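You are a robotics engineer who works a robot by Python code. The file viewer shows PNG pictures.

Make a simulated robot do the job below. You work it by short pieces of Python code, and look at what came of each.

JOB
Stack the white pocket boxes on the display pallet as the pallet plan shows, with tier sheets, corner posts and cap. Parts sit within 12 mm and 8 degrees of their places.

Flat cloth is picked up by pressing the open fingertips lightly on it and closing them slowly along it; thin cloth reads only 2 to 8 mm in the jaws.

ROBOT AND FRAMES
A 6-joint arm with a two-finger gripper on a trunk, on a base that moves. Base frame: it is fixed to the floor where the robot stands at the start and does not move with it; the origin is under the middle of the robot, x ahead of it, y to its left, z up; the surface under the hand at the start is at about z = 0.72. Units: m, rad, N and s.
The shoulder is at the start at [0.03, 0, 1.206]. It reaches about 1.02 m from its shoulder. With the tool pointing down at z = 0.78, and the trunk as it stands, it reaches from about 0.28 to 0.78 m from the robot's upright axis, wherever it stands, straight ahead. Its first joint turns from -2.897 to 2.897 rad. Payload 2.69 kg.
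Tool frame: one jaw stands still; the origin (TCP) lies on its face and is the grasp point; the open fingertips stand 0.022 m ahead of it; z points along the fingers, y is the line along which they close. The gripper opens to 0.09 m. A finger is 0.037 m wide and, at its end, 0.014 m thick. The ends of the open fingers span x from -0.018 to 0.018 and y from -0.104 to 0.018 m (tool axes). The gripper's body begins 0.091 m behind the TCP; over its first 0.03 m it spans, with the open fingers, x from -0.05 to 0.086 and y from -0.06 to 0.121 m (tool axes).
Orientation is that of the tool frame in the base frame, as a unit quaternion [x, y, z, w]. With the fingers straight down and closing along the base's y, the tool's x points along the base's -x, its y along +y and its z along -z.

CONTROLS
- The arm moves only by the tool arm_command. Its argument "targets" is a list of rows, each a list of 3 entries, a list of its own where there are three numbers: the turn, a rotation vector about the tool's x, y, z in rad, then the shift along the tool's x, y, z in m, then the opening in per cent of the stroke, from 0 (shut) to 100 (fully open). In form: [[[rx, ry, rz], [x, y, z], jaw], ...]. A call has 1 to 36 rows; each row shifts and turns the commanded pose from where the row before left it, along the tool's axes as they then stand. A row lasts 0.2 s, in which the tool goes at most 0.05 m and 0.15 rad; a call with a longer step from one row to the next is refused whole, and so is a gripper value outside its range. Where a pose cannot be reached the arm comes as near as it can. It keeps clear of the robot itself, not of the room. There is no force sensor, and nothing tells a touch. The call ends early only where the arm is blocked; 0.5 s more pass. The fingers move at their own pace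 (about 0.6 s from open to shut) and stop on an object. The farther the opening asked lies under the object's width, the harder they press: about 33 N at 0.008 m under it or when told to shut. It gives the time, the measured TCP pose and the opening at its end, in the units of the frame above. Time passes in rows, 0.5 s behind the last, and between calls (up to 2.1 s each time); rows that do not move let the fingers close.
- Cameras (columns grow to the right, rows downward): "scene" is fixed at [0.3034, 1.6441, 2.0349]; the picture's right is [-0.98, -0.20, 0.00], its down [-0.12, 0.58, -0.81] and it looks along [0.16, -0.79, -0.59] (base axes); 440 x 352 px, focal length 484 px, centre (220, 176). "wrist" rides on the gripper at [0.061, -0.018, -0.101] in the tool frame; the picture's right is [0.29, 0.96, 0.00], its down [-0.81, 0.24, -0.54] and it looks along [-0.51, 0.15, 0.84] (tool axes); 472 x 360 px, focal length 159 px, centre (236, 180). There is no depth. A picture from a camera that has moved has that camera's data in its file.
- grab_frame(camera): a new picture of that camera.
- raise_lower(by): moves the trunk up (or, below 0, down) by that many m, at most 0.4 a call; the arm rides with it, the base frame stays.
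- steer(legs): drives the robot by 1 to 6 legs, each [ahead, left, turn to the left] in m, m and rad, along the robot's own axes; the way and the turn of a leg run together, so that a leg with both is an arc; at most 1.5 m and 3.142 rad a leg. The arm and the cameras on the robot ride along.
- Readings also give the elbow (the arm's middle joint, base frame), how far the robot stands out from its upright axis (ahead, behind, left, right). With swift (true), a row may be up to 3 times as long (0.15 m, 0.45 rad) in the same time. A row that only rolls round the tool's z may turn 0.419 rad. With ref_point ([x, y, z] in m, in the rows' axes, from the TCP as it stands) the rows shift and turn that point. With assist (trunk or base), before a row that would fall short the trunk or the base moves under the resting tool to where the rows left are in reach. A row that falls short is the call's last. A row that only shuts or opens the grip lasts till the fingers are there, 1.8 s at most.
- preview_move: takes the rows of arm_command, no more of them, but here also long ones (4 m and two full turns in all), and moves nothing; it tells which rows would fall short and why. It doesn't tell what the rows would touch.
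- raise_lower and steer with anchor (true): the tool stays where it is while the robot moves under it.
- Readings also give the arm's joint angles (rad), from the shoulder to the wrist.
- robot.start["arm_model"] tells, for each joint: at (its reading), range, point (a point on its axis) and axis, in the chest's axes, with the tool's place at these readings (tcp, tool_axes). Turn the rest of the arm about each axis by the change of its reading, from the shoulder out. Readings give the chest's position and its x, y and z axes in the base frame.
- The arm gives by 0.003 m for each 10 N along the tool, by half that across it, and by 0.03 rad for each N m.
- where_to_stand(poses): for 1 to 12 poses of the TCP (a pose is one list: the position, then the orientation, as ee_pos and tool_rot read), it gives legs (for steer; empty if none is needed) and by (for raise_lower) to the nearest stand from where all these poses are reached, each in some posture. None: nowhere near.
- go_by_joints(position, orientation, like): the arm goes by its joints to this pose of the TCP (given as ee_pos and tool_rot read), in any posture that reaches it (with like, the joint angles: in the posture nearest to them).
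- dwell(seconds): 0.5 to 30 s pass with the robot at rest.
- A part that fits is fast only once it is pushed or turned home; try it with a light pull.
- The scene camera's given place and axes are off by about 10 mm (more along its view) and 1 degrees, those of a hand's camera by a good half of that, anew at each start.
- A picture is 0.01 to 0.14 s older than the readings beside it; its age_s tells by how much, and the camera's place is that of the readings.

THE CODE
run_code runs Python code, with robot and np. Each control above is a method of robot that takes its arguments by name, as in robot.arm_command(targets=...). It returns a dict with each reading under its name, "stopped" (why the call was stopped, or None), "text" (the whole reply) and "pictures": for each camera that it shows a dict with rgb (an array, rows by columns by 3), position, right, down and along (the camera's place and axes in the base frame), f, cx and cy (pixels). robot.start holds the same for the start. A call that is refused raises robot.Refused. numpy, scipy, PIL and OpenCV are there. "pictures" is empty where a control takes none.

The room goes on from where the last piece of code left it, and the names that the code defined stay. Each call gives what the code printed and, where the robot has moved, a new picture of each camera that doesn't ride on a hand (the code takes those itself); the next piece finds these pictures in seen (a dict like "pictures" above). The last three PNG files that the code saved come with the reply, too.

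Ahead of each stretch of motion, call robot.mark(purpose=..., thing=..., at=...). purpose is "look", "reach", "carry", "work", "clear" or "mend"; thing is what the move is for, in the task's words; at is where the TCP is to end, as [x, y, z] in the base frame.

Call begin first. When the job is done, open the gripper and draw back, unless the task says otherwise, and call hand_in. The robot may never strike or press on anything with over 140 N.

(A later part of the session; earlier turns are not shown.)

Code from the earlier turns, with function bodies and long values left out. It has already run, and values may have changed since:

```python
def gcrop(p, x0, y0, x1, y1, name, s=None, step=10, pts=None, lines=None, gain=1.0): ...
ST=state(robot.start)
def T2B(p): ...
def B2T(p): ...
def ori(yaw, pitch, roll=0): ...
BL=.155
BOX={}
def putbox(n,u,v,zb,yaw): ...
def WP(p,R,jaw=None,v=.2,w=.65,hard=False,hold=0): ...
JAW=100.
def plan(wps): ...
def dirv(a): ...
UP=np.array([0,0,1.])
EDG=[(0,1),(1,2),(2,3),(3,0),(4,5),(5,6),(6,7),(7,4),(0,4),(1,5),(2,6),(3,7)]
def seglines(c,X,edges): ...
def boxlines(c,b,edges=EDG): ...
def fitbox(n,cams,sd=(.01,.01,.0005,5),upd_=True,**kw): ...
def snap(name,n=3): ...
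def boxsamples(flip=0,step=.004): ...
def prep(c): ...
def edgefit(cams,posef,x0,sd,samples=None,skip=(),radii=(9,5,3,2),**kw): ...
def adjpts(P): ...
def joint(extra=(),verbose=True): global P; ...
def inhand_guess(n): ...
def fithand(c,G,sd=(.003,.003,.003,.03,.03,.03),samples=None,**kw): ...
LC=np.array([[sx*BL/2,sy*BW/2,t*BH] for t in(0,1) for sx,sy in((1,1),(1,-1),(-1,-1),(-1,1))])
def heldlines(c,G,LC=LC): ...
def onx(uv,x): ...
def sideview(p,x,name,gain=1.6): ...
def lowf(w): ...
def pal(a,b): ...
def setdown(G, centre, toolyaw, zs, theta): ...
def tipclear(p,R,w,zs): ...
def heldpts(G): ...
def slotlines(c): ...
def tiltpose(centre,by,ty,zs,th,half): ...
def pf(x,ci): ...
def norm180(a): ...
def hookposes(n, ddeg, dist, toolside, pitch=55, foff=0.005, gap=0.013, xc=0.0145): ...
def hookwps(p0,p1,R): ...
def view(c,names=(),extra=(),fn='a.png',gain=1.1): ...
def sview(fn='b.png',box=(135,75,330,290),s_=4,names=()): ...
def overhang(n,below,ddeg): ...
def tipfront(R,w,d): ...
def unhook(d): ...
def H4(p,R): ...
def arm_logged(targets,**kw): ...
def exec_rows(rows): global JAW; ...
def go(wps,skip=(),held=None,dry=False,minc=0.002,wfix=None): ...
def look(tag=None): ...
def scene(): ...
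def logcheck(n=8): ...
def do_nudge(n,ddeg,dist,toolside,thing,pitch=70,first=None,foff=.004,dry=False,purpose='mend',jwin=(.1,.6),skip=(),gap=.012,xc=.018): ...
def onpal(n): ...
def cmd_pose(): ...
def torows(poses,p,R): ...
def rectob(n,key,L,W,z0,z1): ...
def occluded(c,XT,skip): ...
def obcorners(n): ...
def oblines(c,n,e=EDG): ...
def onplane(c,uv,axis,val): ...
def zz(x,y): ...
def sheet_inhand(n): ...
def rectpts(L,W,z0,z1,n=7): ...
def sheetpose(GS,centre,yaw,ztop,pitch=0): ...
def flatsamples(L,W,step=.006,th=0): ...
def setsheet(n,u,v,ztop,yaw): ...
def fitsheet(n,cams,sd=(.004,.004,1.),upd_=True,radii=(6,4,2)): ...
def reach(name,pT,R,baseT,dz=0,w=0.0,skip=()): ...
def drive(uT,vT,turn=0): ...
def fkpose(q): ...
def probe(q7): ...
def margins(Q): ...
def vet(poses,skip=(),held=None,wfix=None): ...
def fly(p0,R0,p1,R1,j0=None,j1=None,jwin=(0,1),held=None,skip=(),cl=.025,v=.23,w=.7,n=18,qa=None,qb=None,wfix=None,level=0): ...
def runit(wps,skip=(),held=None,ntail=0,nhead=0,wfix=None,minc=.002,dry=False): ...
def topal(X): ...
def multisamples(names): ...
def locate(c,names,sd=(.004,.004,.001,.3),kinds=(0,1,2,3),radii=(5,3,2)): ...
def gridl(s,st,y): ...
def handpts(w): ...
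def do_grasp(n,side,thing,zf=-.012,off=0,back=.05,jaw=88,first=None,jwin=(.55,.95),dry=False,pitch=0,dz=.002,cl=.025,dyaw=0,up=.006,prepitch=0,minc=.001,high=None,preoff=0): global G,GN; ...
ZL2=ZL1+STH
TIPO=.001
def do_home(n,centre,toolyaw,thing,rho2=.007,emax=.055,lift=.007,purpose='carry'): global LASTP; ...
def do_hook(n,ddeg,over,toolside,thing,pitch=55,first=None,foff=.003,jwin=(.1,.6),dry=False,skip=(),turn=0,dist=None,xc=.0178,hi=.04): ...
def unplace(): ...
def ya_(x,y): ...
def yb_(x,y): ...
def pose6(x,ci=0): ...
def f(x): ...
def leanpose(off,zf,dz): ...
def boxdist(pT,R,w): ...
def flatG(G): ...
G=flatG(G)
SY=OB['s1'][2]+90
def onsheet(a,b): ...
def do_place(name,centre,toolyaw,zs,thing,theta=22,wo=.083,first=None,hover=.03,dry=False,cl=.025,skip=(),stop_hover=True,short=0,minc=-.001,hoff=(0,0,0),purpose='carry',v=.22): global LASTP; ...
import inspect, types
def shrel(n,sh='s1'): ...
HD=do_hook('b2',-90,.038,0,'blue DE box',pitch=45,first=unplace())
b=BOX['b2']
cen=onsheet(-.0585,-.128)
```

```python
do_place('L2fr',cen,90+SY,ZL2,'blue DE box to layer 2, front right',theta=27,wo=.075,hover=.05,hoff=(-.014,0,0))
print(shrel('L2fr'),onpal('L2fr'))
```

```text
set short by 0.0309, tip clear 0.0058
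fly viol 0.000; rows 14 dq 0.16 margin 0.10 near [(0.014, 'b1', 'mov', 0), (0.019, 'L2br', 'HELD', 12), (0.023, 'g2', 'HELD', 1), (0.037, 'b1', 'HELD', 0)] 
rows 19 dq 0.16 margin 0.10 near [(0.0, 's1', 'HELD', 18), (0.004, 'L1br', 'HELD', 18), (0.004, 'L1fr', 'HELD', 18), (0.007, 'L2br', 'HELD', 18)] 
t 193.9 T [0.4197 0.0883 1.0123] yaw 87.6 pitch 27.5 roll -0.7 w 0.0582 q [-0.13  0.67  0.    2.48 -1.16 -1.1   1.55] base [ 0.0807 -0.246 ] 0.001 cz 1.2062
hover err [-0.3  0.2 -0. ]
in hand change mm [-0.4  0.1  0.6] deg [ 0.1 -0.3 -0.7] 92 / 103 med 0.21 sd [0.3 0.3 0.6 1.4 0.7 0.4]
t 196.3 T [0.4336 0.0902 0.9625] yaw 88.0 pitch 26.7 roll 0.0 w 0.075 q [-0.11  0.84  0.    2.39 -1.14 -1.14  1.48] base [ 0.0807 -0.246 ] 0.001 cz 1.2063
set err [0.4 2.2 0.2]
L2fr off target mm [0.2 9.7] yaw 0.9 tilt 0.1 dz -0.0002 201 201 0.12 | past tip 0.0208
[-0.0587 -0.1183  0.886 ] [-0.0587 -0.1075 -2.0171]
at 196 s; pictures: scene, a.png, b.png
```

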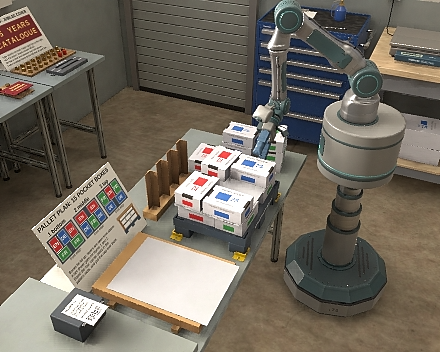

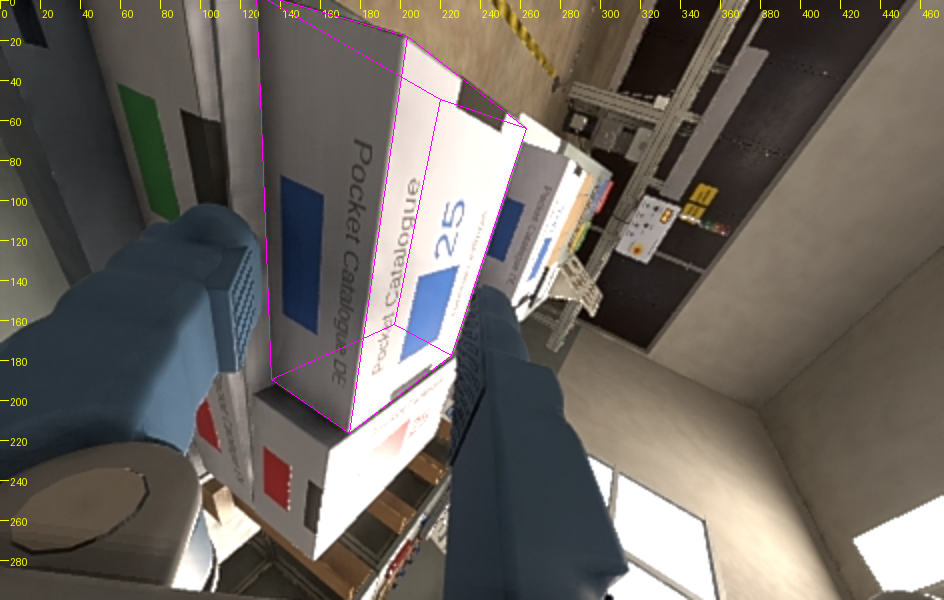

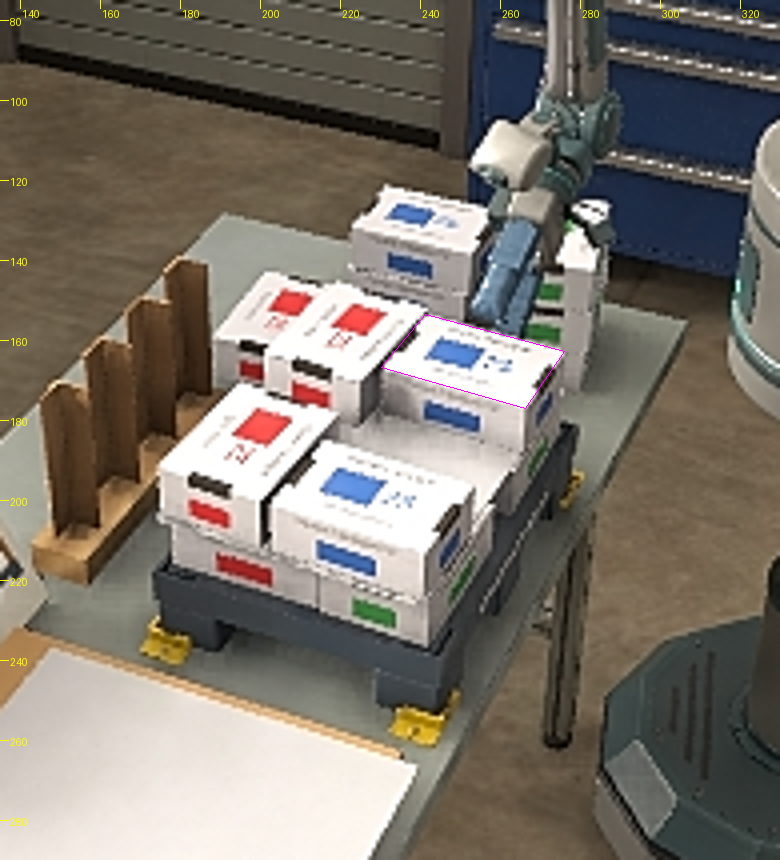

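```python
c=look()
fitsheet('s1',[c],upd_=False)
fitbox('L2br',[c],sd=(.003,.003,.0003,1.5),upd_=False,radii=(5,3,2));fitbox('L1fr',[c],sd=(.003,.003,.0003,1.5),upd_=False,radii=(5,3,2))
view(c,['L2br','L1fr'],oblines(c,'s1'))
do_nudge('L2fr',-90,.011,0,'blue DE box, 10 mm too far left',pitch=70,first=unplace(),dry=True)
```

```text
s1 on pallet [0.0059 0.0061] yaw -93.40 table [0.4986 0.2526] 15 15 0.25 [12.   1.2  0.6]
L2br [ 0.5736  0.1426  0.8652 85.8365] change [-2.4 -0.2  0.1 -3.4] 177 / 178 med 0.13 sd [2.2 0.7 0.9 0.6]
L1fr [ 0.4137  0.1455  0.8043 90.8653] change [-0.5  1.1  0.1  0. ] 58 / 59 med 0.13 sd [1.2 0.5 1.  0.8]
fly viol 0.000; free part: rows 19 dq 0.29 margin 0.07 near [(0.01, 'L2fr', 'mov', 18), (0.021, 'L1fr', 'mov', 0), (0.022, 's1', 'mov', 0), (0.027, 'L2br', 'mov', 8)] 
rows 22 dq 0.29 margin 0.07 near [(0.021, 'L1fr', 'mov', 0), (0.022, 's1', 'mov', 0), (0.027, 'L2br', 'mov', 8), (0.03, 'L1br', 'mov', 0)] 
every row is in reach NOT RUN
at 196 s; pictures: scene, a.png
```

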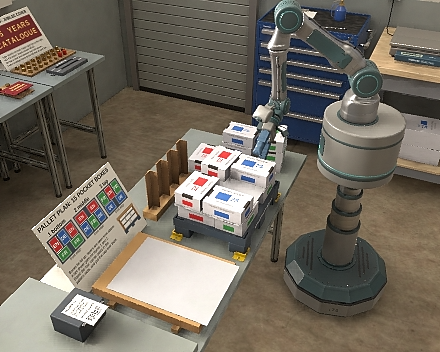

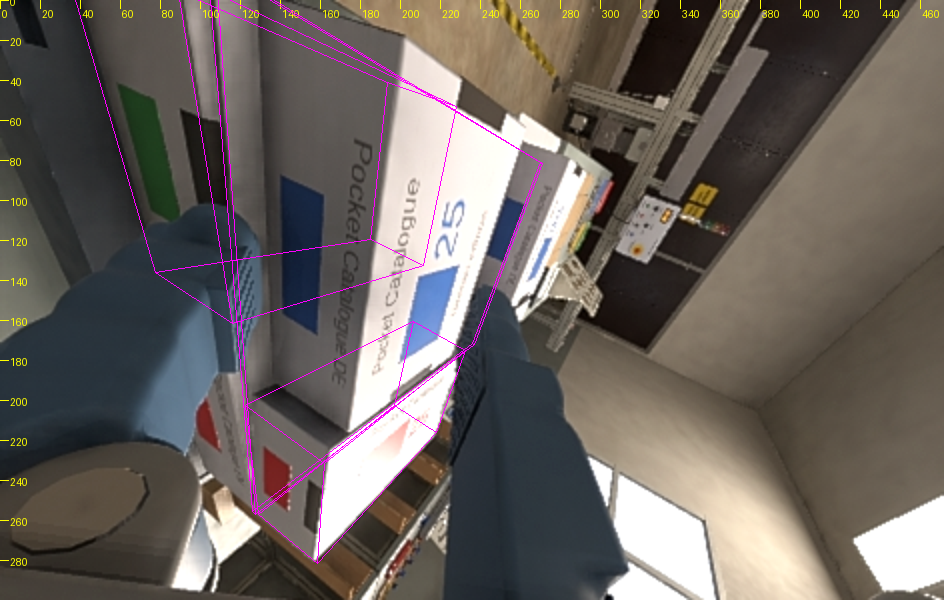

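```python
fitbox('L2br',[c],sd=(.003,.003,.0003,3),radii=(5,3,2))
HD=do_nudge('L2fr',-90,.0100,0,'blue DE box, 10 mm too far left',pitch=70,first=unplace())
c=look();fitsheet('s1',[c],upd_=False)
for n in('L2bl','L2br','L2fl','L2fr'):
    fitbox(n,[c],sd=(.003,.003,.0003,2),upd_=False,radii=(5,3,2));print(n,shrel(n))
view(c,['L2bl','L2br','L2fl','L2fr'],oblines(c,'s1'))
```

```text
L2br [ 0.5737  0.1426  0.8652 85.8337] change [-2.3 -0.2  0.1 -3.4] 177 / 178 med 0.13 sd [2.1 0.7 0.9 0.6]
fly viol 0.000; free part: rows 19 dq 0.29 margin 0.08 near [(0.011, 'L2fr', 'mov', 17), (0.021, 'L1fr', 'mov', 0), (0.022, 's1', 'mov', 0), (0.024, 'L2br', 'mov', 6)] 
rows 22 dq 0.29 margin 0.08 near [(0.021, 'L1fr', 'mov', 0), (0.022, 's1', 'mov', 0), (0.024, 'L2br', 'mov', 6), (0.03, 'L1br', 'mov', 0)] 
t 201.1 T [0.4416 0.2031 0.917 ] yaw -1.0 pitch 69.8 roll 0.9 w 0.0001 q [-0.82  0.78  0.    1.93  2.24 -0.4   0.35] base [ 0.0807 -0.246 ] 0.001 cz 1.2069
err mm [ 1.   1.6 -0.2]
L2fr [ 0.4354  0.1285  0.8644 -1.0977] change [ 0.7 -1.5 -0.7  0.5] 337 / 340 med 0.13 sd [0.6 1.2 0.8 0.8]
on pallet [-0.0583 -0.1175 -1.5615]
s1 on pallet [0.0068 0.0077] yaw -92.24 table [0.4995 0.2542] 19 20 0.09 [ 0.6 12.   0.8]
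L2bl [ 0.5821  0.3532  0.8648 87.3165] change [1.9 0.3 0.  0.5] 49 / 49 med 0.09 sd [2.  1.2 0.7 1.7]
L2bl [ 0.0773  0.1021 89.2733]
L2br [ 0.574   0.1415  0.8652 85.8065] change [ 0.4 -1.1 -0.  -0. ] 139 / 142 med 0.07 sd [1.6 0.5 0.7 0.6]
L2br [ 0.0797 -0.1083 88.2731]
L2fl [ 0.4407  0.3811  0.8651 -2.6378] change [-0.2 -0.4 -0.  -0.3] 11 / 11 med 0.05 sd [4.4 5.2 0.9 4.7]
L2fl [-0.0631  0.1247  0.0672]
L2fr [ 0.4357  0.1286  0.8645 -1.2512] change [ 0.3  0.1  0.1 -0.2] 54 / 54 med 0.08 sd [0.6 1.  0.6 0.8]
L2fr [-0.0578 -0.1283  1.3417]
at 201 s; pictures: scene, a.png
```

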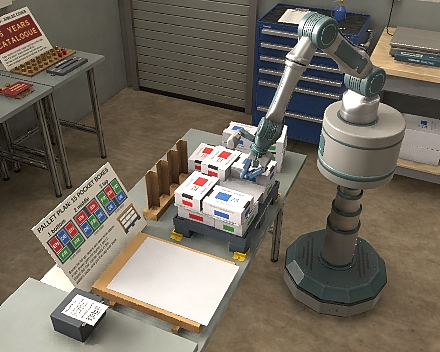

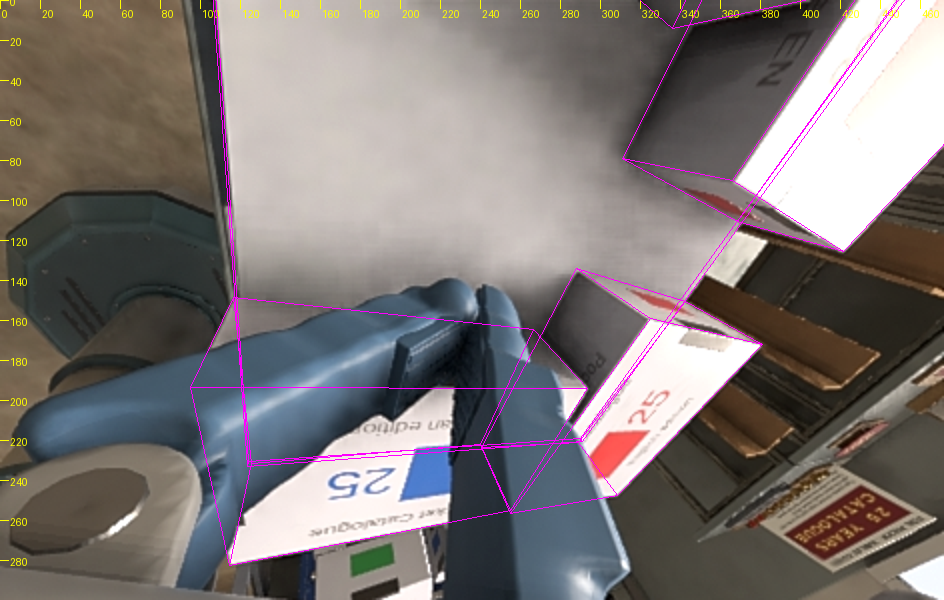

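```python
s=scene()
for n in('g2','b1','r0'): fitbox(n,[s],sd=(.003,.003,.0003,2),upd_=False,radii=(3,2))
for p_ in (60,70,78):
    try: do_hook('g2',-90,.043,0,'green FR box',pitch=p_,first=unhook(HD),dry=True)
    except AssertionError as e: print(p_,e)
```

```text
g2 [  0.4684  -0.1885   0.8329 105.6324] change [ 6.1  1.5 -0.   3.5] 96 / 100 med 0.13 sd [4.4 4.9 0.9 3.7]
b1 [ 0.639  -0.2438  0.7758  0.6454] change [ 0.7 -0.5  0.   0.2] 246 / 254 med 0.1 sd [2.6 3.6 0.9 2.8]
r0 [ 0.7463 -0.0595  0.7187 92.8404] change [ 0.1  0.3 -0.   0.5] 131 / 131 med 0.07 sd [3.1 3.1 0.9 2.9]
fly viol 0.000; free part: rows 9 dq 0.42 margin -0.04 near [(0.007, 'L2fr', 'fix', 0), (0.028, 'L2br', 'mov', 5), (0.031, 'g2', 'mov', 8), (0.039, 's1', 'mov', 0)] BAD [(8, [-0.38, 0.62, 0.0, 2.6, 0.5, -0.62, 1.48], 0.0)]
rows 16 dq 0.42 margin -0.09 near [(0.007, 'L2fr', 'fix', 0), (0.026, 'self', 'wrist', 15), (0.027, 'g1', 'mov', 12), (0.028, 'L2br', 'mov', 5)] BAD [(8, [-0.38, 0.62, 0.0, 2.6, 0.5, -0.62, 1.48], 0.0), (9, [-0.3, 0.68, 0.0, 2.65, 0.27, -0.71, 1.65], 0.0), (10, [-0.29, 0.77, 0.0, 2.64, 0.22, -0.77, 1.69], 0.0)]
would fall short: row 9, 10, 13, 14, 15 (row 9: joint 3 at its end (1 is at the shoulder); short by 0.014 m and 0.035 rad; the last pose is in reach with the trunk moved by 0.1 m; with assist the robot looks for a place from which the rows are in reach) NOT RUN
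fly viol 0.000; free part: rows 9 dq 0.44 margin 0.02 near [(0.006, 'L2fr', 'fix', 0), (0.034, 'g2', 'mov', 8), (0.038, 's1', 'mov', 0), (0.04, 'L2br', 'fix', 5)] 
rows 16 dq 0.44 margin -0.01 near [(0.006, 'L2fr', 'fix', 0), (0.028, 'g1', 'mov', 11), (0.038, 's1', 'mov', 0), (0.04, 'L2br', 'fix', 5)] BAD [(9, [-0.25, 0.63, 0.0, 2.57, 0.24, -0.41, 1.62], 0.0), (12, [-0.17, 0.72, 0.0, 2.57, 0.14, -0.5, 1.64], 0.0), (13, [-0.12, 0.73, 0.0, 2.57, 0.1, -0.5, 1.62], 0.0)]
would fall short: row 10, 15 (row 10: joint 3 at its end (1 is at the shoulder); short by 0.008 m and 0.017 rad; the last pose is in reach with the trunk moved by 0.05 m; with assist the robot looks for a place from which the rows are in reach) NOT RUN
fly viol 0.000; free part: rows 9 dq 0.42 margin 0.09 near [(0.006, 'L2fr', 'fix', 0), (0.035, 'g2', 'mov', 8), (0.038, 's1', 'mov', 0), (0.04, 'L2br', 'fix', 5)] 
rows 16 dq 0.42 margin 0.06 near [(0.006, 'L2fr', 'fix', 0), (0.028, 'g1', 'mov', 11), (0.038, 's1', 'mov', 0), (0.04, 'L2br', 'fix', 5)] 
every row is in reach NOT RUN
at 201 s; pictures: scene
```

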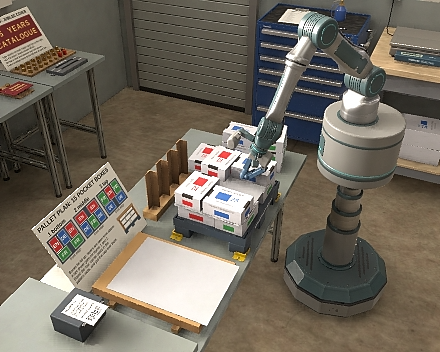

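```python
gcrop(s,215,105,305,185,'b.png',9,step=20,lines=sum([boxlines(s,BOX[n]) for n in('g2',)],[]))
gcrop(c,110,240,260,360,'a.png',6,step=20,lines=sum([boxlines(c,BOX[n]) for n in('g2',)],[]))
fitbox('g2',[c],sd=(.003,.003,.0003,2),upd_=False,radii=(4,3,2))
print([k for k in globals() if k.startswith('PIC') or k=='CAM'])
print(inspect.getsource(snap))
```

```text
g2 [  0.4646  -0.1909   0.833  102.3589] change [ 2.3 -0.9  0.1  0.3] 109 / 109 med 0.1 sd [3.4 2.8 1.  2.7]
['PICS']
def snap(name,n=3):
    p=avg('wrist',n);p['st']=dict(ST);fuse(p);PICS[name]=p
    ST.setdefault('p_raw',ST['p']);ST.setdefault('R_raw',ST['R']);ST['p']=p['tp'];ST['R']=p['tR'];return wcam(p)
at 201 s; pictures: b.png, a.png
```

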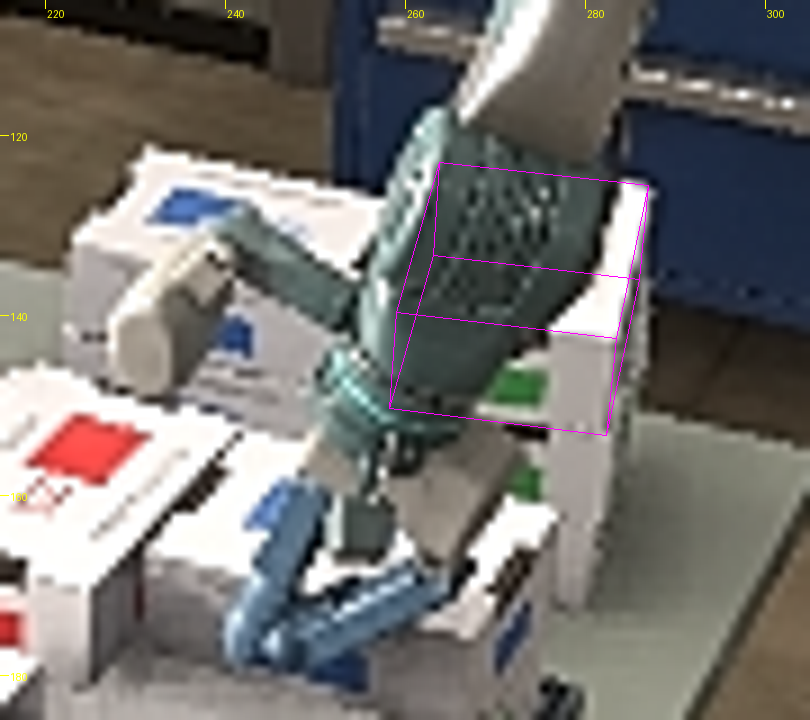

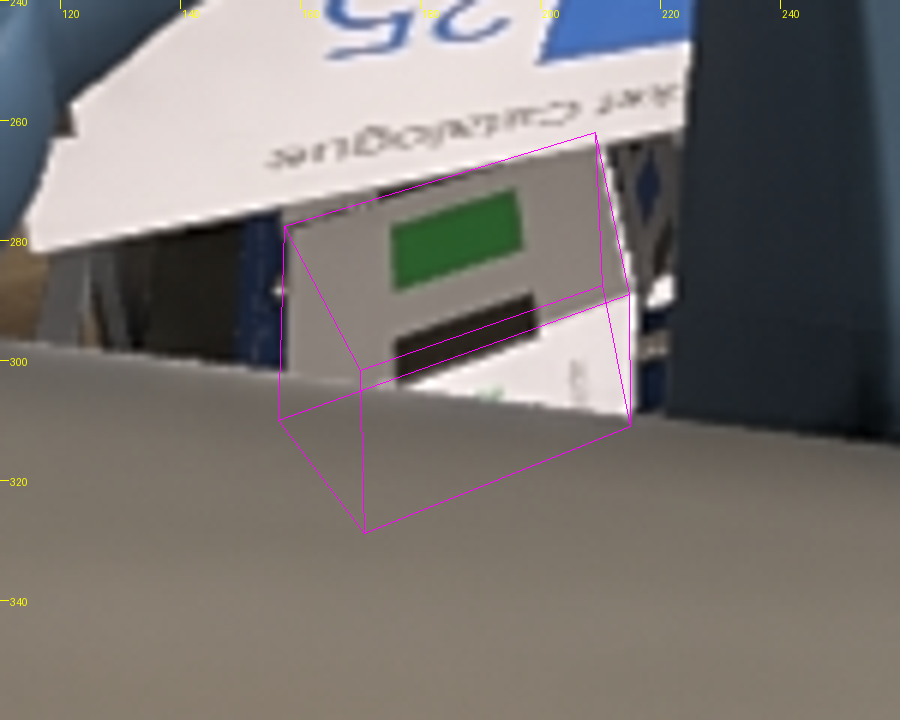

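```python
fitbox('g2',[c],sd=(.002,.002,.0003,1),radii=(4,3,2))
HD=do_hook('g2',-90,.043,0,'green FR box',pitch=78,first=unhook(HD))
```

```text
g2 [  0.4644  -0.1908   0.8331 102.2068] change [ 2.1 -0.8  0.1  0.1] 109 / 109 med 0.1 sd [2.8 2.9 1.  2.2]
fly viol 0.000; free part: rows 9 dq 0.41 margin 0.08 near [(0.006, 'L2fr', 'fix', 0), (0.036, 'g2', 'mov', 8), (0.038, 's1', 'mov', 0), (0.042, 'L1fr', 'mov', 0)] 
rows 16 dq 0.41 margin 0.07 near [(0.006, 'L2fr', 'fix', 0), (0.028, 'g1', 'mov', 11), (0.038, 's1', 'mov', 0), (0.042, 'L1fr', 'mov', 0)] 
t 204.7 T [ 0.4569 -0.1394  0.8842] yaw 12.7 pitch 77.9 roll 0.3 w 0.0001 q [-0.05  0.68  0.    2.5   0.06 -0.26  1.59] base [ 0.0807 -0.246 ] 0.001 cz 1.2051
err mm [ 0.3  0.8 -1. ]
g2 [  0.4728  -0.2354   0.8328 101.7935] change [-0.9 -1.9 -0.2 -0.4] 184 / 192 med 0.09 sd [0.8 2.  1.1 0.8]
overhang 0.04428235107853272
at 205 s; pictures: scene, a.png, b.png
```

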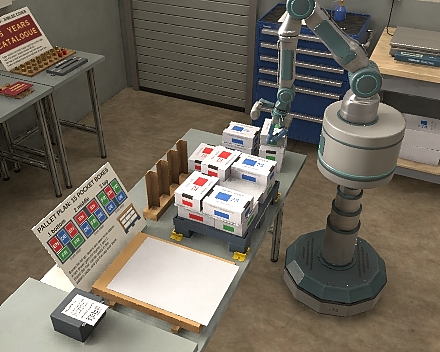

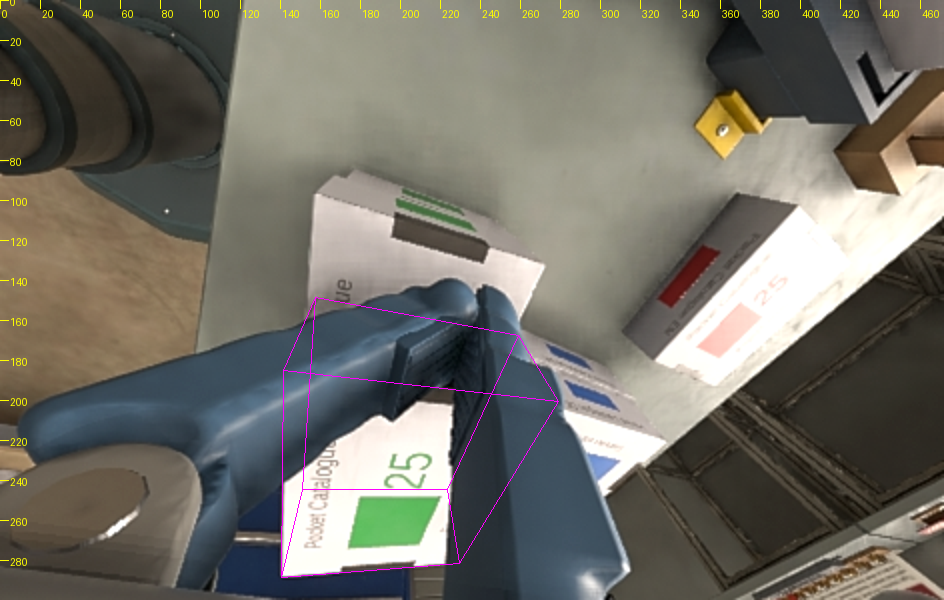

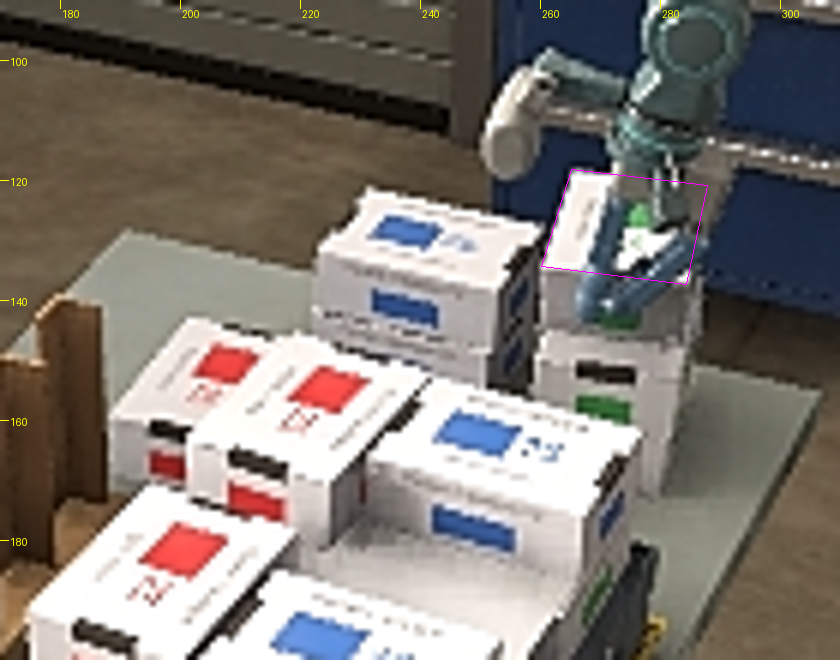

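```python
do_grasp('g2',90,'green FR box',zf=-.012,first=unhook(HD),dry=True)
```

```text
fly viol 0.001; rows 18 dq 0.27 margin 0.07 near [(0.002, 'g2', 'fix', 17), (0.019, 'g1', 'mov', 17), (0.023, 'g0', 'mov', 17), (0.025, 'b1', 'mov', 11)] 
every row is in reach NOT RUN
at 205 s; pictures: scene
```

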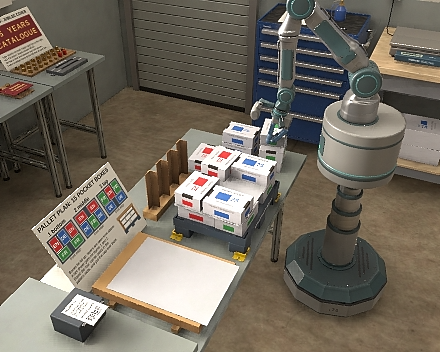

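```python
do_grasp('g2',90,'green FR box',zf=-.012,first=unhook(HD))
DEL=.005
cen=onsheet(-.0585,-.0015)
try: do_place('L2fm',cen,SY,ZL2,'green FR box to layer 2, front middle',theta=22,wo=.083,hover=.068,hoff=(-.012,0,0),short=.004,dry=True)
except AssertionError as e: print(e)
```

```text
fly viol 0.001; rows 18 dq 0.27 margin 0.07 near [(0.002, 'g2', 'fix', 17), (0.019, 'g1', 'mov', 17), (0.023, 'g0', 'mov', 17), (0.025, 'b1', 'mov', 11)] 
t 210.6 T [ 0.4864 -0.3008  0.8913] yaw 101.6 pitch 0.0 roll 0.1 w 0.0589 q [ 0.85  1.35  0.    1.6  -2.37 -1.7   1.7 ] base [ 0.0807 -0.246 ] 0.001 cz 1.2053
T [ 0.4864 -0.3009  0.8912] aim [ 0.4862 -0.2996  0.8919] w 0.0589
in hand change mm [0.9 1.4 0.7] deg [ 0.1 -0.1  0.5] 77 / 78 med 0.21 sd [0.8 0.3 1.1 1.4 1.1 0.5]
[ 0.0012 -0.0572  0.0675]
set short by 0.0239, tip clear 0.0073
fly viol 0.000; rows 23 dq 0.25 margin 0.12 near [(0.009, 'g1', 'mov', 0), (0.02, 'L2fl', 'HELD', 22), (0.02, 'L2fr', 'HELD', 22), (0.022, 'L2bl', 'HELD', 21)] 
rows 28 dq 0.25 margin 0.12 near [(0.0, 's1', 'HELD', 27), (0.003, 'L1bm', 'HELD', 27), (0.005, 'L2bl', 'HELD', 27), (0.009, 'L1bl', 'HELD', 27)] 
every row is in reach NOT RUN
at 211 s; pictures: scene, a.png
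```

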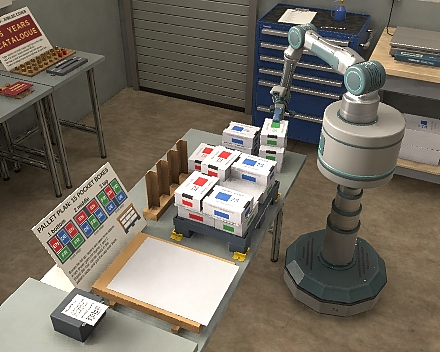

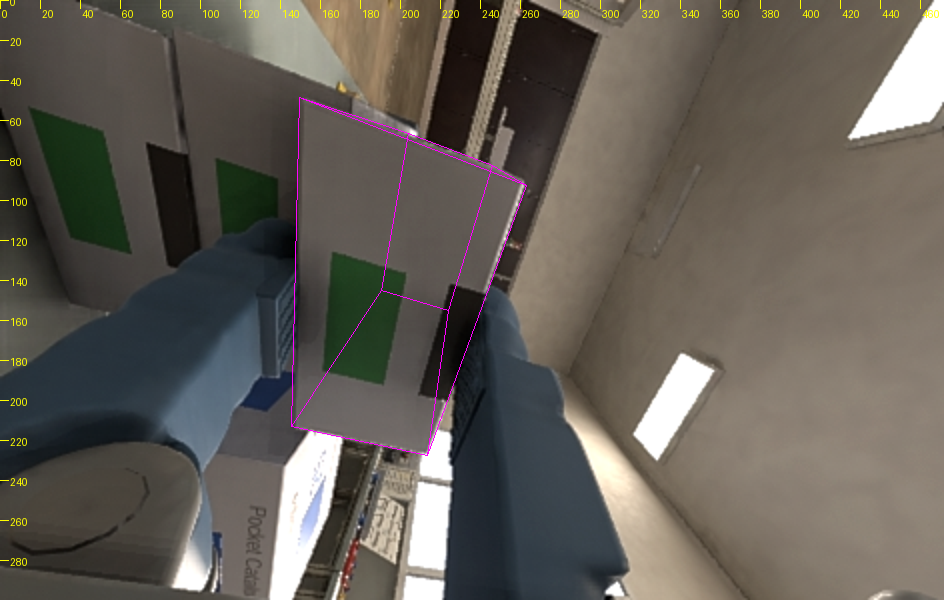

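```python
do_place('L2fm',cen,SY,ZL2,'green FR box to layer 2, front middle',theta=22,wo=.083,hover=.068,hoff=(-.014,0,0),short=.006)
print(shrel('L2fm'),onpal('L2fm'))
```

```text
set short by 0.0259, tip clear 0.0073
fly viol 0.001; rows 23 dq 0.25 margin 0.12 near [(0.009, 'g1', 'mov', 0), (0.02, 'L2fl', 'HELD', 22), (0.02, 'L2fr', 'HELD', 22), (0.022, 'b1', 'mov', 1)] 
rows 28 dq 0.25 margin 0.12 near [(0.0, 's1', 'HELD', 27), (0.003, 'L1bm', 'HELD', 27), (0.007, 'L2bl', 'HELD', 27), (0.009, 'L1bl', 'HELD', 27)] 
t 216.0 T [0.3636 0.2596 1.04  ] yaw -2.6 pitch 22.5 roll -0.2 w 0.0589 q [-1.26  0.8   0.    1.93  1.72 -1.2   1.13] base [ 0.0807 -0.246 ] 0.001 cz 1.2063
hover err [-1.1  2.1 -1.5]
in hand change mm [0.5 0.1 0.3] deg [-0.1  2.   0. ] 73 / 81 med 0.23 sd [0.8 0.4 1.2 1.3 1.1 0.6]
Traceback (most recent call last):
  File "code104", line 1, in <module>
    do_place('L2fm',cen,SY,ZL2,'green FR box to layer 2, front middle',theta=22,wo=.083,hover=.068,hoff=(-.014,0,0),short=.006)
    ~~~~~~~~^^^^^^^^^^^^^^^^^^^^^^^^^^^^^^^^^^^^^^^^^^^^^^^^^^^^^^^^^^^^^^^^^^^^^^^^^^^^^^^^^^^^^^^^^^^^^^^^^^^^^^^^^^^^^^^^^^^
  File "code85", line 22, in do_place
    if moved>.005: view(c,extra=heldlines(c,G));raise RuntimeError('box moved in hand %.4f'%moved)
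                                                ^^^^^^^^^^^^^^^^^^^^^^^^^^^^^^^^^^^^^^^^^^^^^^^^^^
RuntimeError: box moved in hand 0.0057
at 216 s; pictures: scene, a.png
```

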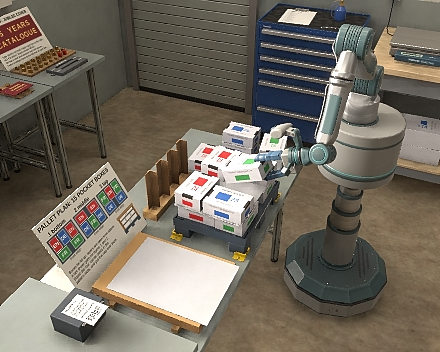

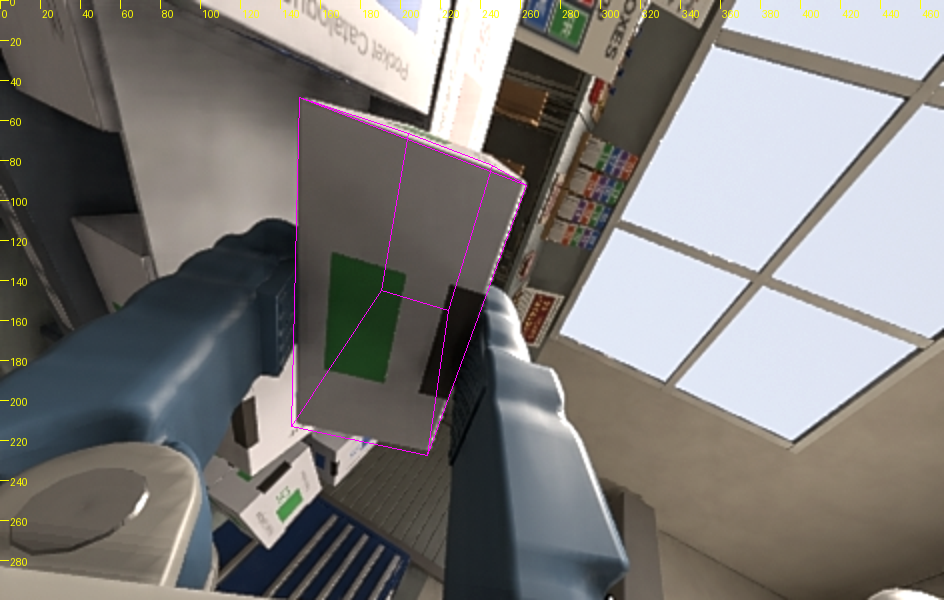

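```python
def do_place(name,centre,toolyaw,zs,thing,theta=22,wo=.083,first=None,hover=.03,dry=False,cl=.025,skip=(),stop_hover=True,short=0,minc=-.001,hoff=(0,0,0),purpose='carry',v=.22,resume=False):
    global LASTP,G
    d=dirv(toolyaw)
    def aim():
        ps_,Rs_,half,by=setdown(G,centre,toolyaw,zs+.0005,theta)
        sh=(np.r_[centre,0]-d*half-ps_)@d-tipfront(Rs_,wo,d)-DEL-short;ps_=ps_+d*sh
        print('set short by %.4f, tip clear %.4f'%(-sh,tipclear(ps_,Rs_,wo,zs)))
        return ps_,Rs_,half,by,[WP(ps_+UP*min(.05,hover*.75)+np.array(hoff)*.8,Rs_,0,v=.11),WP(ps_+UP*.012+np.array(hoff)*.3,Rs_,0,v=.11),WP(ps_,Rs_,0,v=.05,hard=True)]
    ps_,Rs_,half,by,w2=aim()
    robot.mark(purpose=purpose,thing=thing,at=T2B(ps_).tolist());H=heldpts(G)
    if not resume:
        if first is None: first=[WP(B2T(ST['p'])+UP*.02-B2T(ST['R'][:,2])*.008,ST['R'],0,v=.12)]
        ps=B2T(first[-1]['p']) if first else B2T(ST['p']);Rs=first[-1]['R'] if first else ST['R']
        w1=first+fly(ps,Rs,ps_+UP*hover+np.array(hoff),Rs_,0,held=H,wfix=.06,v=v,w=.6,cl=cl);w1[-1]['hard']=True
        poses=plan(w1);ok,cc=vet(poses[len(first):],held=H,wfix=.06,skip=skip);poses=plan(w1+w2);ok2,cc=vet(poses[len(first):],held=H,wfix=.06,skip=skip);tx=robot.preview_move(targets=torows(poses,ST['p'],ST['R'])[:36])['text']
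        if dry or not tx.startswith('every') or not(ok and ok2) or cc<minc: print(tx,'NOT RUN');assert dry;return
    if stop_hover:
        if not resume: exec_rows(torows(plan(w1),ST['p'],ST['R']))
        c=look()
        G2,_=fithand(c,G,sd=(.003,.003,.003,.01,.03,.01),radii=(6,4,2));moved=np.abs((LC@G2[0].T+G2[1])-(LC@G[0].T+G[1])).max()
        if moved>.009: view(c,extra=heldlines(c,G));raise RuntimeError('box moved in hand %.4f'%moved)
        G=G2;ps_,Rs_,half,by,w2=aim();poses=plan(w2);ok,cc=vet(poses,held=heldpts(G),wfix=.06,skip=skip);assert ok and cc>=minc
    jo=wo/.0009;Z=[0,0,0]
    exec_rows(torows(poses,ST['p'],ST['R'])+[[Z,Z,0]]+[[Z,Z,float(j)] for j in np.linspace(72,jo,3)])
    c=look();print('set err',np.round((B2T(ST['p'])-ps_)*1000,1));putbox(name,*(centre-d[:2]*short),zs,norm180(by));best=None
    def pf(x,ci): return tiltpose(x[:2],by+x[2],toolyaw+x[2],zs+x[4],x[3],half)
    for th,ds,dy in((0,0,0),(0,.008,0),(0,-.008,0),(0,0,4),(0,0,-4),(6,-.005,0),(12,-.012,0)):
        x,info=edgefit([c],pf,[*(centre+d[:2]*(ds-short)),dy,th,0],[.005,.005,3,3,.002],skip=(name,),radii=(9,6,3,2))
        if best is None or info['inl']>best[1]['inl']: best=(x,info)
    x,info=best;putbox(name,x[0],x[1],zs,norm180(by+x[2]))
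    print(name,'off target mm',np.round((x[:2]-centre)*1000,1),'yaw %.1f tilt %.1f dz %.4f'%tuple(x[2:]),info['inl'],info['n'],info['med'],'| past tip %.4f'%((np.r_[x[:2],0]-d*half-B2T(ST['p']))@d-tipfront(ST['R'],ST['w'],d)))
    R_,t_=pf(x,0);view(c,extra=seglines(c,LC@R_.T+t_,EDG));LASTP=d;sview(names=[name])
do_place('L2fm',cen,SY,ZL2,'green FR box to layer 2, front middle',theta=22,wo=.083,hover=.068,hoff=(-.014,0,0),short=.006,resume=True)
print(shrel('L2fm'),onpal('L2fm'))
```

```text
set short by 0.0259, tip clear 0.0073
in hand change mm [0.5 0.1 0.3] deg [-0.1  2.  -0. ] 73 / 81 med 0.24 sd [0.9 0.4 1.2 1.3 1.1 0.6]
set short by 0.0255, tip clear 0.0074
rows 5 dq 0.05 margin 0.66 near [(0.0, 's1', 'HELD', 4), (0.003, 'L1bm', 'HELD', 4), (0.006, 'L2bl', 'HELD', 4), (0.009, 'L1bl', 'HELD', 4)] 
t 219.2 T [0.3803 0.2531 0.9751] yaw -5.0 pitch 21.1 roll -1.8 w 0.0818 q [-1.23  0.96  0.    1.85  1.68 -1.22  1.2 ] base [ 0.0808 -0.2459] 0.001 cz 1.2064
set err [ 1.6 -3.   1.9]
L2fm off target mm [ 2.8 -4. ] yaw -0.1 tilt 0.3 dz -0.0002 135 137 0.14 | past tip 0.0099
[-0.0555 -0.0053 -0.1327] [-0.0497  0.0052 -3.0358]
at 219 s; pictures: scene, a.png, b.png
```

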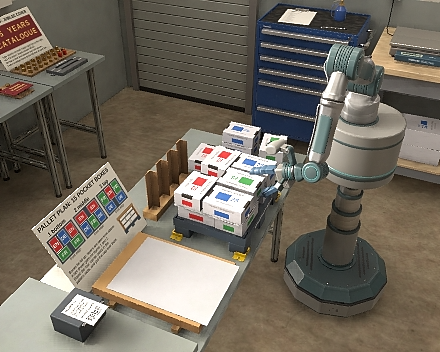

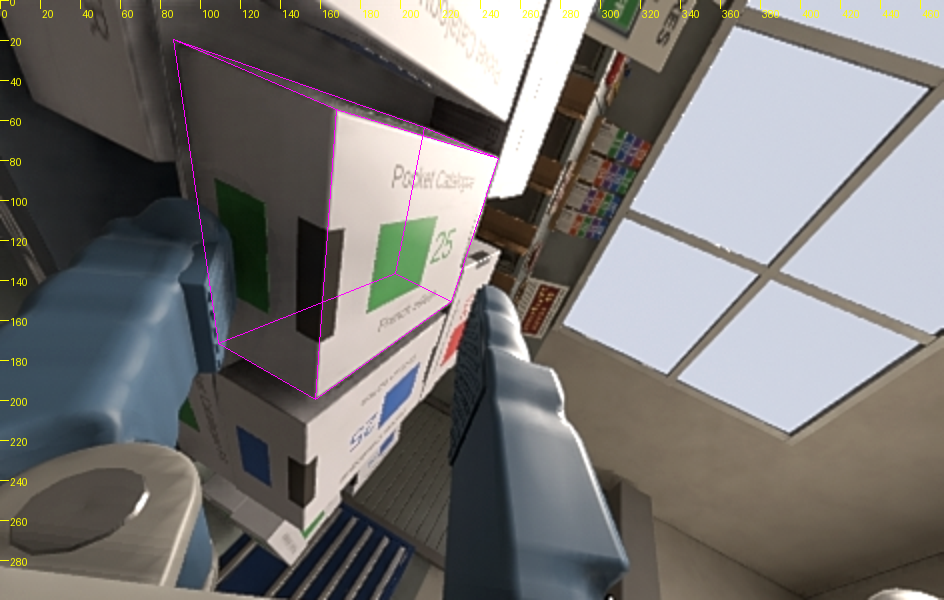

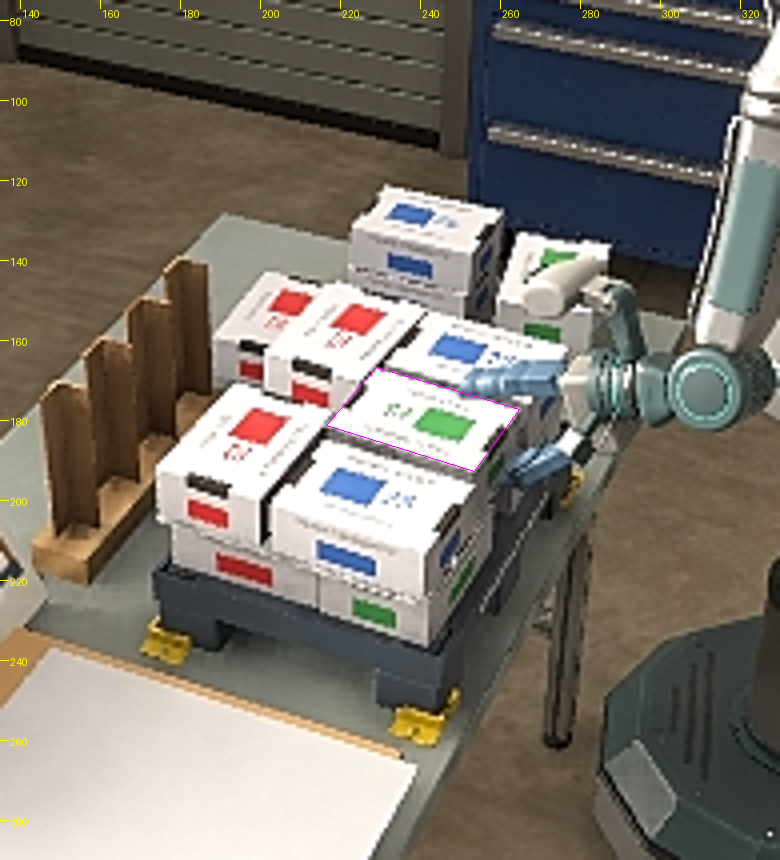

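```python
c=look();s=scene()
for n in('L2bl','L2br','L2fl','L2fr','L2fm','L1fl'):
    fitbox(n,[c,s],sd=(.003,.003,.0003,2),upd_=False,radii=(5,3,2))
    fitbox(n,[s],sd=(.003,.003,.0003,2),upd_=False,radii=(3,2))
fitsheet('s1',[c],upd_=False)
view(c,['L2bl','L2fl','L2fr'],oblines(c,'s1'))
gcrop(s,160,135,290,245,'b.png',7,step=20,lines=sum([boxlines(s,BOX[n],EDG[4:8]) for n in('L2bl','L2br','L2fl','L2fr')],[]))
print(TIPO)
```

```text
L2bl [ 0.5827  0.3542  0.8658 88.4707] change [2.5 1.2 1.  1.6] 312 / 312 med 0.08 sd [1.9 1.6 0.8 1.3]
L2bl [ 0.5829  0.3539  0.8648 88.2324] change [ 2.7  0.9 -0.   1.4] 236 / 237 med 0.05 sd [1.8 1.9 0.9 1.5]
L2br [ 0.574   0.1418  0.8655 86.1645] change [ 0.3 -0.8  0.3  0.3] 299 / 300 med 0.11 sd [2.4 1.6 1.  1.4]
L2br [ 0.574   0.1427  0.8652 86.7657] change [0.4 0.  0.  0.9] 194 / 194 med 0.09 sd [2.2 2.4 0.9 2.1]
L2fl [ 0.439   0.3828  0.866  -1.9437] change [-1.9  1.3  0.9  0.4] 304 / 305 med 0.09 sd [1.6 2.2 1.4 1.5]
L2fl [ 0.4394  0.3815  0.8651 -2.1938] change [-1.6  0.   0.   0.2] 298 / 298 med 0.09 sd [1.3 1.9 0.9 1.5]
L2fr [ 0.4346  0.1292  0.8654 -1.1443] change [-0.9  0.7  0.9 -0. ] 393 / 399 med 0.11 sd [0.8 2.1 0.9 0.5]
L2fr [ 0.4337  0.1283  0.8644 -1.094 ] change [-1.7 -0.2 -0.   0. ] 195 / 196 med 0.07 sd [2.  2.9 0.9 2.2]
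L2fm [ 0.4435  0.2512  0.8652 -2.3865] change [ 0.5 -0.1  0.1  0.2] 337 / 344 med 0.14 sd [0.7 1.1 0.6 0.6]
L2fm [ 0.4425  0.2527  0.8651 -2.8443] change [-0.5  1.4 -0.  -0.3] 211 / 211 med 0.07 sd [1.5 2.5 0.9 2. ]
L1fl [ 0.4139  0.3534  0.8049 89.148 ] change [ 0.1 -0.6 -0.1 -0.3] 230 / 241 med 0.08 sd [1.2 1.  1.1 1. ]
L1fl [ 0.4134  0.3547  0.805  88.6739] change [-0.3  0.7 -0.  -0.7] 215 / 227 med 0.08 sd [1.7 2.5 0.9 1.7]
s1 on pallet [0.0053 0.0077] yaw -92.99 table [0.498  0.2543] 2 3 0.11 [ 1.3 12.   1.1]
0.001
at 219 s; pictures: a.png, b.png
```

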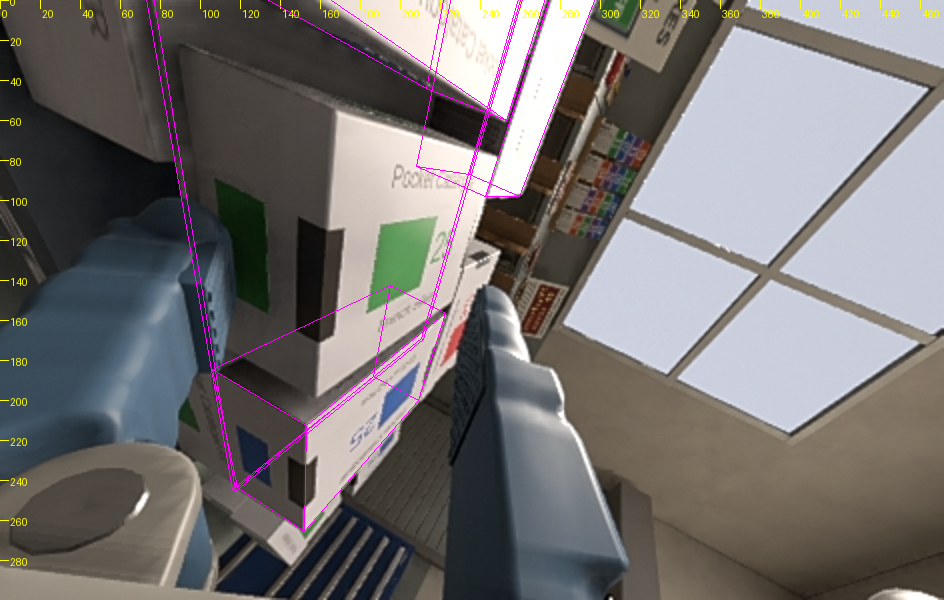

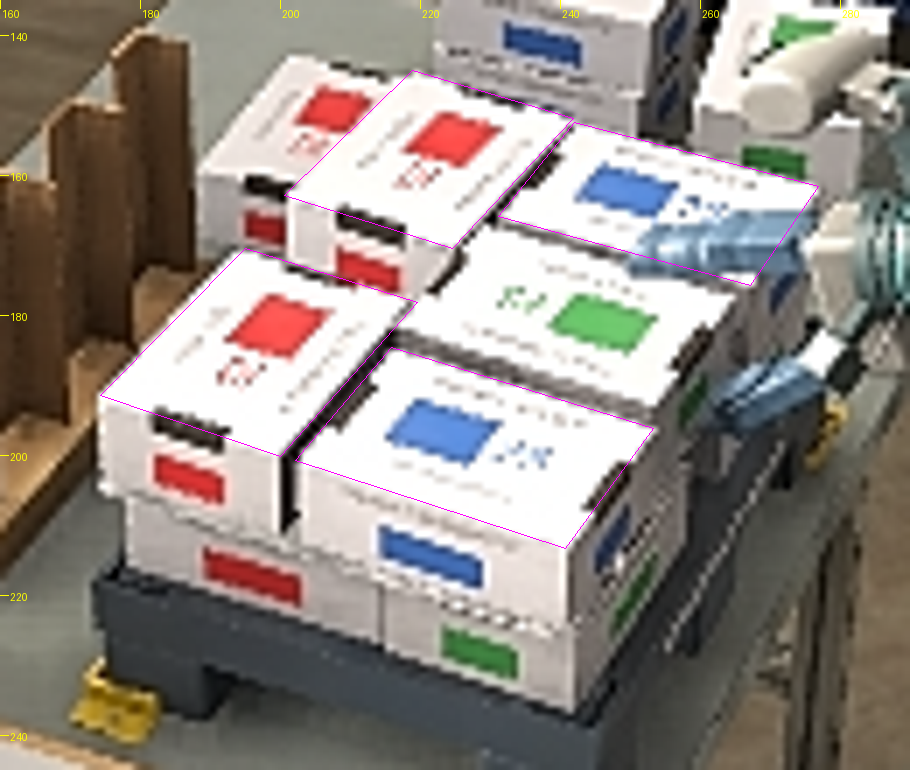

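```python
for n in('L2bl','L2fl'): fitbox(n,[s],sd=(.003,.003,.0002,2),radii=(3,2))
n='L2fl';b=BOX[n];ty=SY;d=dirv(ty);l=dirv(ty+90);R=ori(ty,21);h=B2T(ST['p'])
tgt=onsheet(-.058,.1247);facef=np.r_[tgt,0]@d-BL/2
p1=h+l*((np.r_[b[:2],0]-h)@l)+UP*.007;p1=p1+d*(facef-tipfront(R,ST['w'],d)-TIPO-p1@d)
print('push',(np.r_[tgt,0]-np.r_[b[:2],0])@d,p1)
robot.mark(purpose='mend',thing='blue DE box of layer 2, front left: push it in flush',at=T2B(p1).tolist())
wps=[WP(h-d*.012+l*.035+UP*.005,R,JAW,v=.15),WP(p1-d*.02-l*.01,R,JAW,v=.18),WP(p1-d*.011,R,JAW,v=.06),WP(p1,R,JAW,v=.03)]
vet(plan(wps)[:-2])
runit(wps,skip=(n,))
c=look();putbox(n,*tgt,b[2],b[3]);fitbox(n,[c],sd=(.003,.003,.0003,2),radii=(6,4,2));print(shrel(n));fitsheet('s1',[c],upd_=False);view(c,[n],oblines(c,'s1'));LASTP=d
```

```text
L2bl [ 0.5829  0.3539  0.8648 88.2324] change [ 2.7  0.9 -0.   1.4] 236 / 237 med 0.05 sd [1.8 1.8 0.6 1.5]
L2fl [ 0.4394  0.3815  0.8651 -2.1938] change [-1.6  0.   0.   0.2] 298 / 298 med 0.09 sd [1.3 1.7 0.6 1.5]
push 0.0066664112698344305 [0.392  0.3836 0.9818]
rows 6 dq 0.12 margin 0.70 near [(0.004, 'L2fl', 'mov', 5), (0.015, 'L2fm', 'mov', 0), (0.016, 'L1fl', 'mov', 0), (0.018, 's1', 'mov', 0)] 
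rows 8 dq 0.12 margin 0.70 near [(0.015, 'L2fm', 'mov', 0), (0.016, 'L1fl', 'mov', 0), (0.016, 's1', 'mov', 7), (0.034, 'L1fr', 'mov', 0)] 
t 221.3 T [0.3882 0.384  0.9817] yaw -2.2 pitch 21.7 roll 0.0 w 0.0829 q [-1.24  1.1   0.    1.41  1.76 -1.24  0.91] base [ 0.0807 -0.246 ] 0.001 cz 1.2051
err mm [-3.8  0.5 -0.1]
L2fl [ 0.4405  0.3812  0.8652 -2.1708] change [-5.5 -0.1  0.1  0. ] 112 / 122 med 0.11 sd [0.6 1.  0.6 0.6]
[-0.0635  0.1244  0.2686]
s1 on pallet [0.0038 0.0079] yaw -92.03 table [0.4965 0.2544] 45 45 0.12 [0.9 0.5 0.3]
at 221 s; pictures: scene, a.png
```

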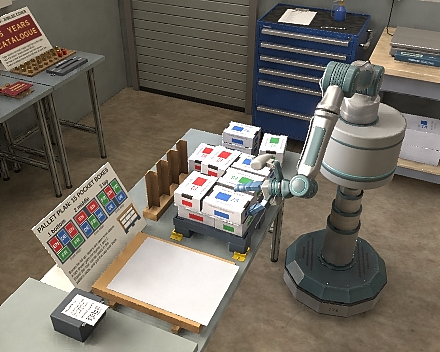

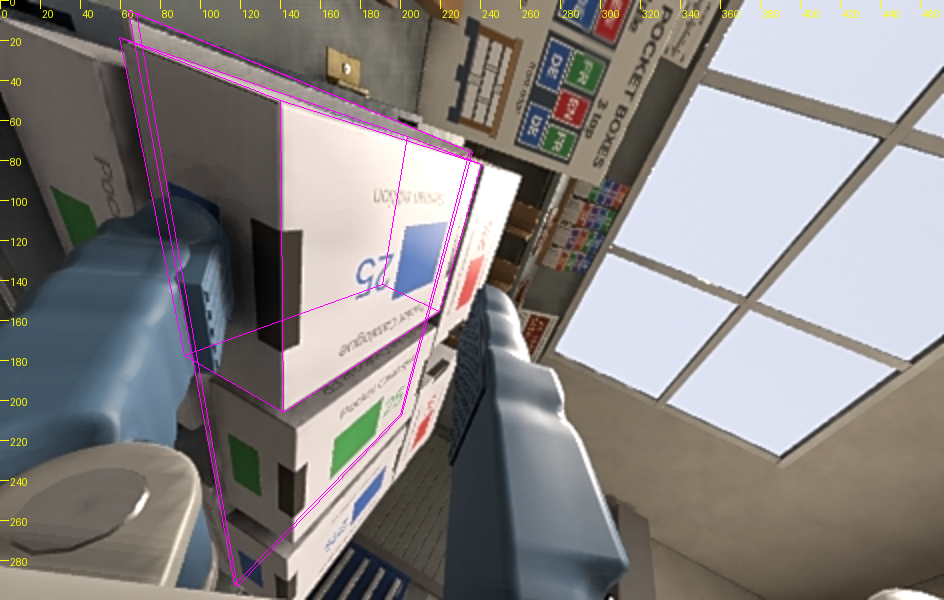

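```python
h=B2T(ST['p']);p1=h+d*.0052
robot.mark(purpose='mend',thing='blue DE box of layer 2, front left: push it in flush',at=T2B(p1).tolist())
runit([WP(p1,ST['R'],JAW,v=.02)],skip=(n,))
c=look();b=BOX[n].copy();putbox(n,*(b[:2]+d[:2]*.005),b[2],b[3]);fitbox(n,[c],sd=(.003,.003,.0003,2),radii=(6,4,2));print(shrel(n));fitsheet('s1',[c],upd_=False);view(c,[n],oblines(c,'s1'));LASTP=d
```

```text
rows 2 dq 0.01 margin 0.78 near [(0.016, 's1', 'mov', 1), (0.019, 'L1fl', 'mov', 0), (0.058, 'L2fm', 'mov', 0), (0.076, 'pallet', 'mov', 0)] 
t 222.1 T [0.3971 0.3835 0.9822] yaw -2.4 pitch 21.5 roll 0.0 w 0.0829 q [-1.23  1.1   0.    1.41  1.75 -1.23  0.91] base [ 0.0807 -0.246 ] 0.001 cz 1.2051
err mm [ 3.4 -0.5  0.5]
L2fl [ 0.4488  0.3793  0.8648 -2.3985] change [ 3.3 -1.7 -0.3 -0.2] 120 / 125 med 0.13 sd [0.9 1.2 0.9 0.6]
[-0.0551  0.1228  0.0409]
s1 on pallet [0.0067 0.0073] yaw -92.26 table [0.4994 0.2539] 32 33 0.1 [1.7 0.6 0.4]
at 222 s; pictures: scene, a.png
```

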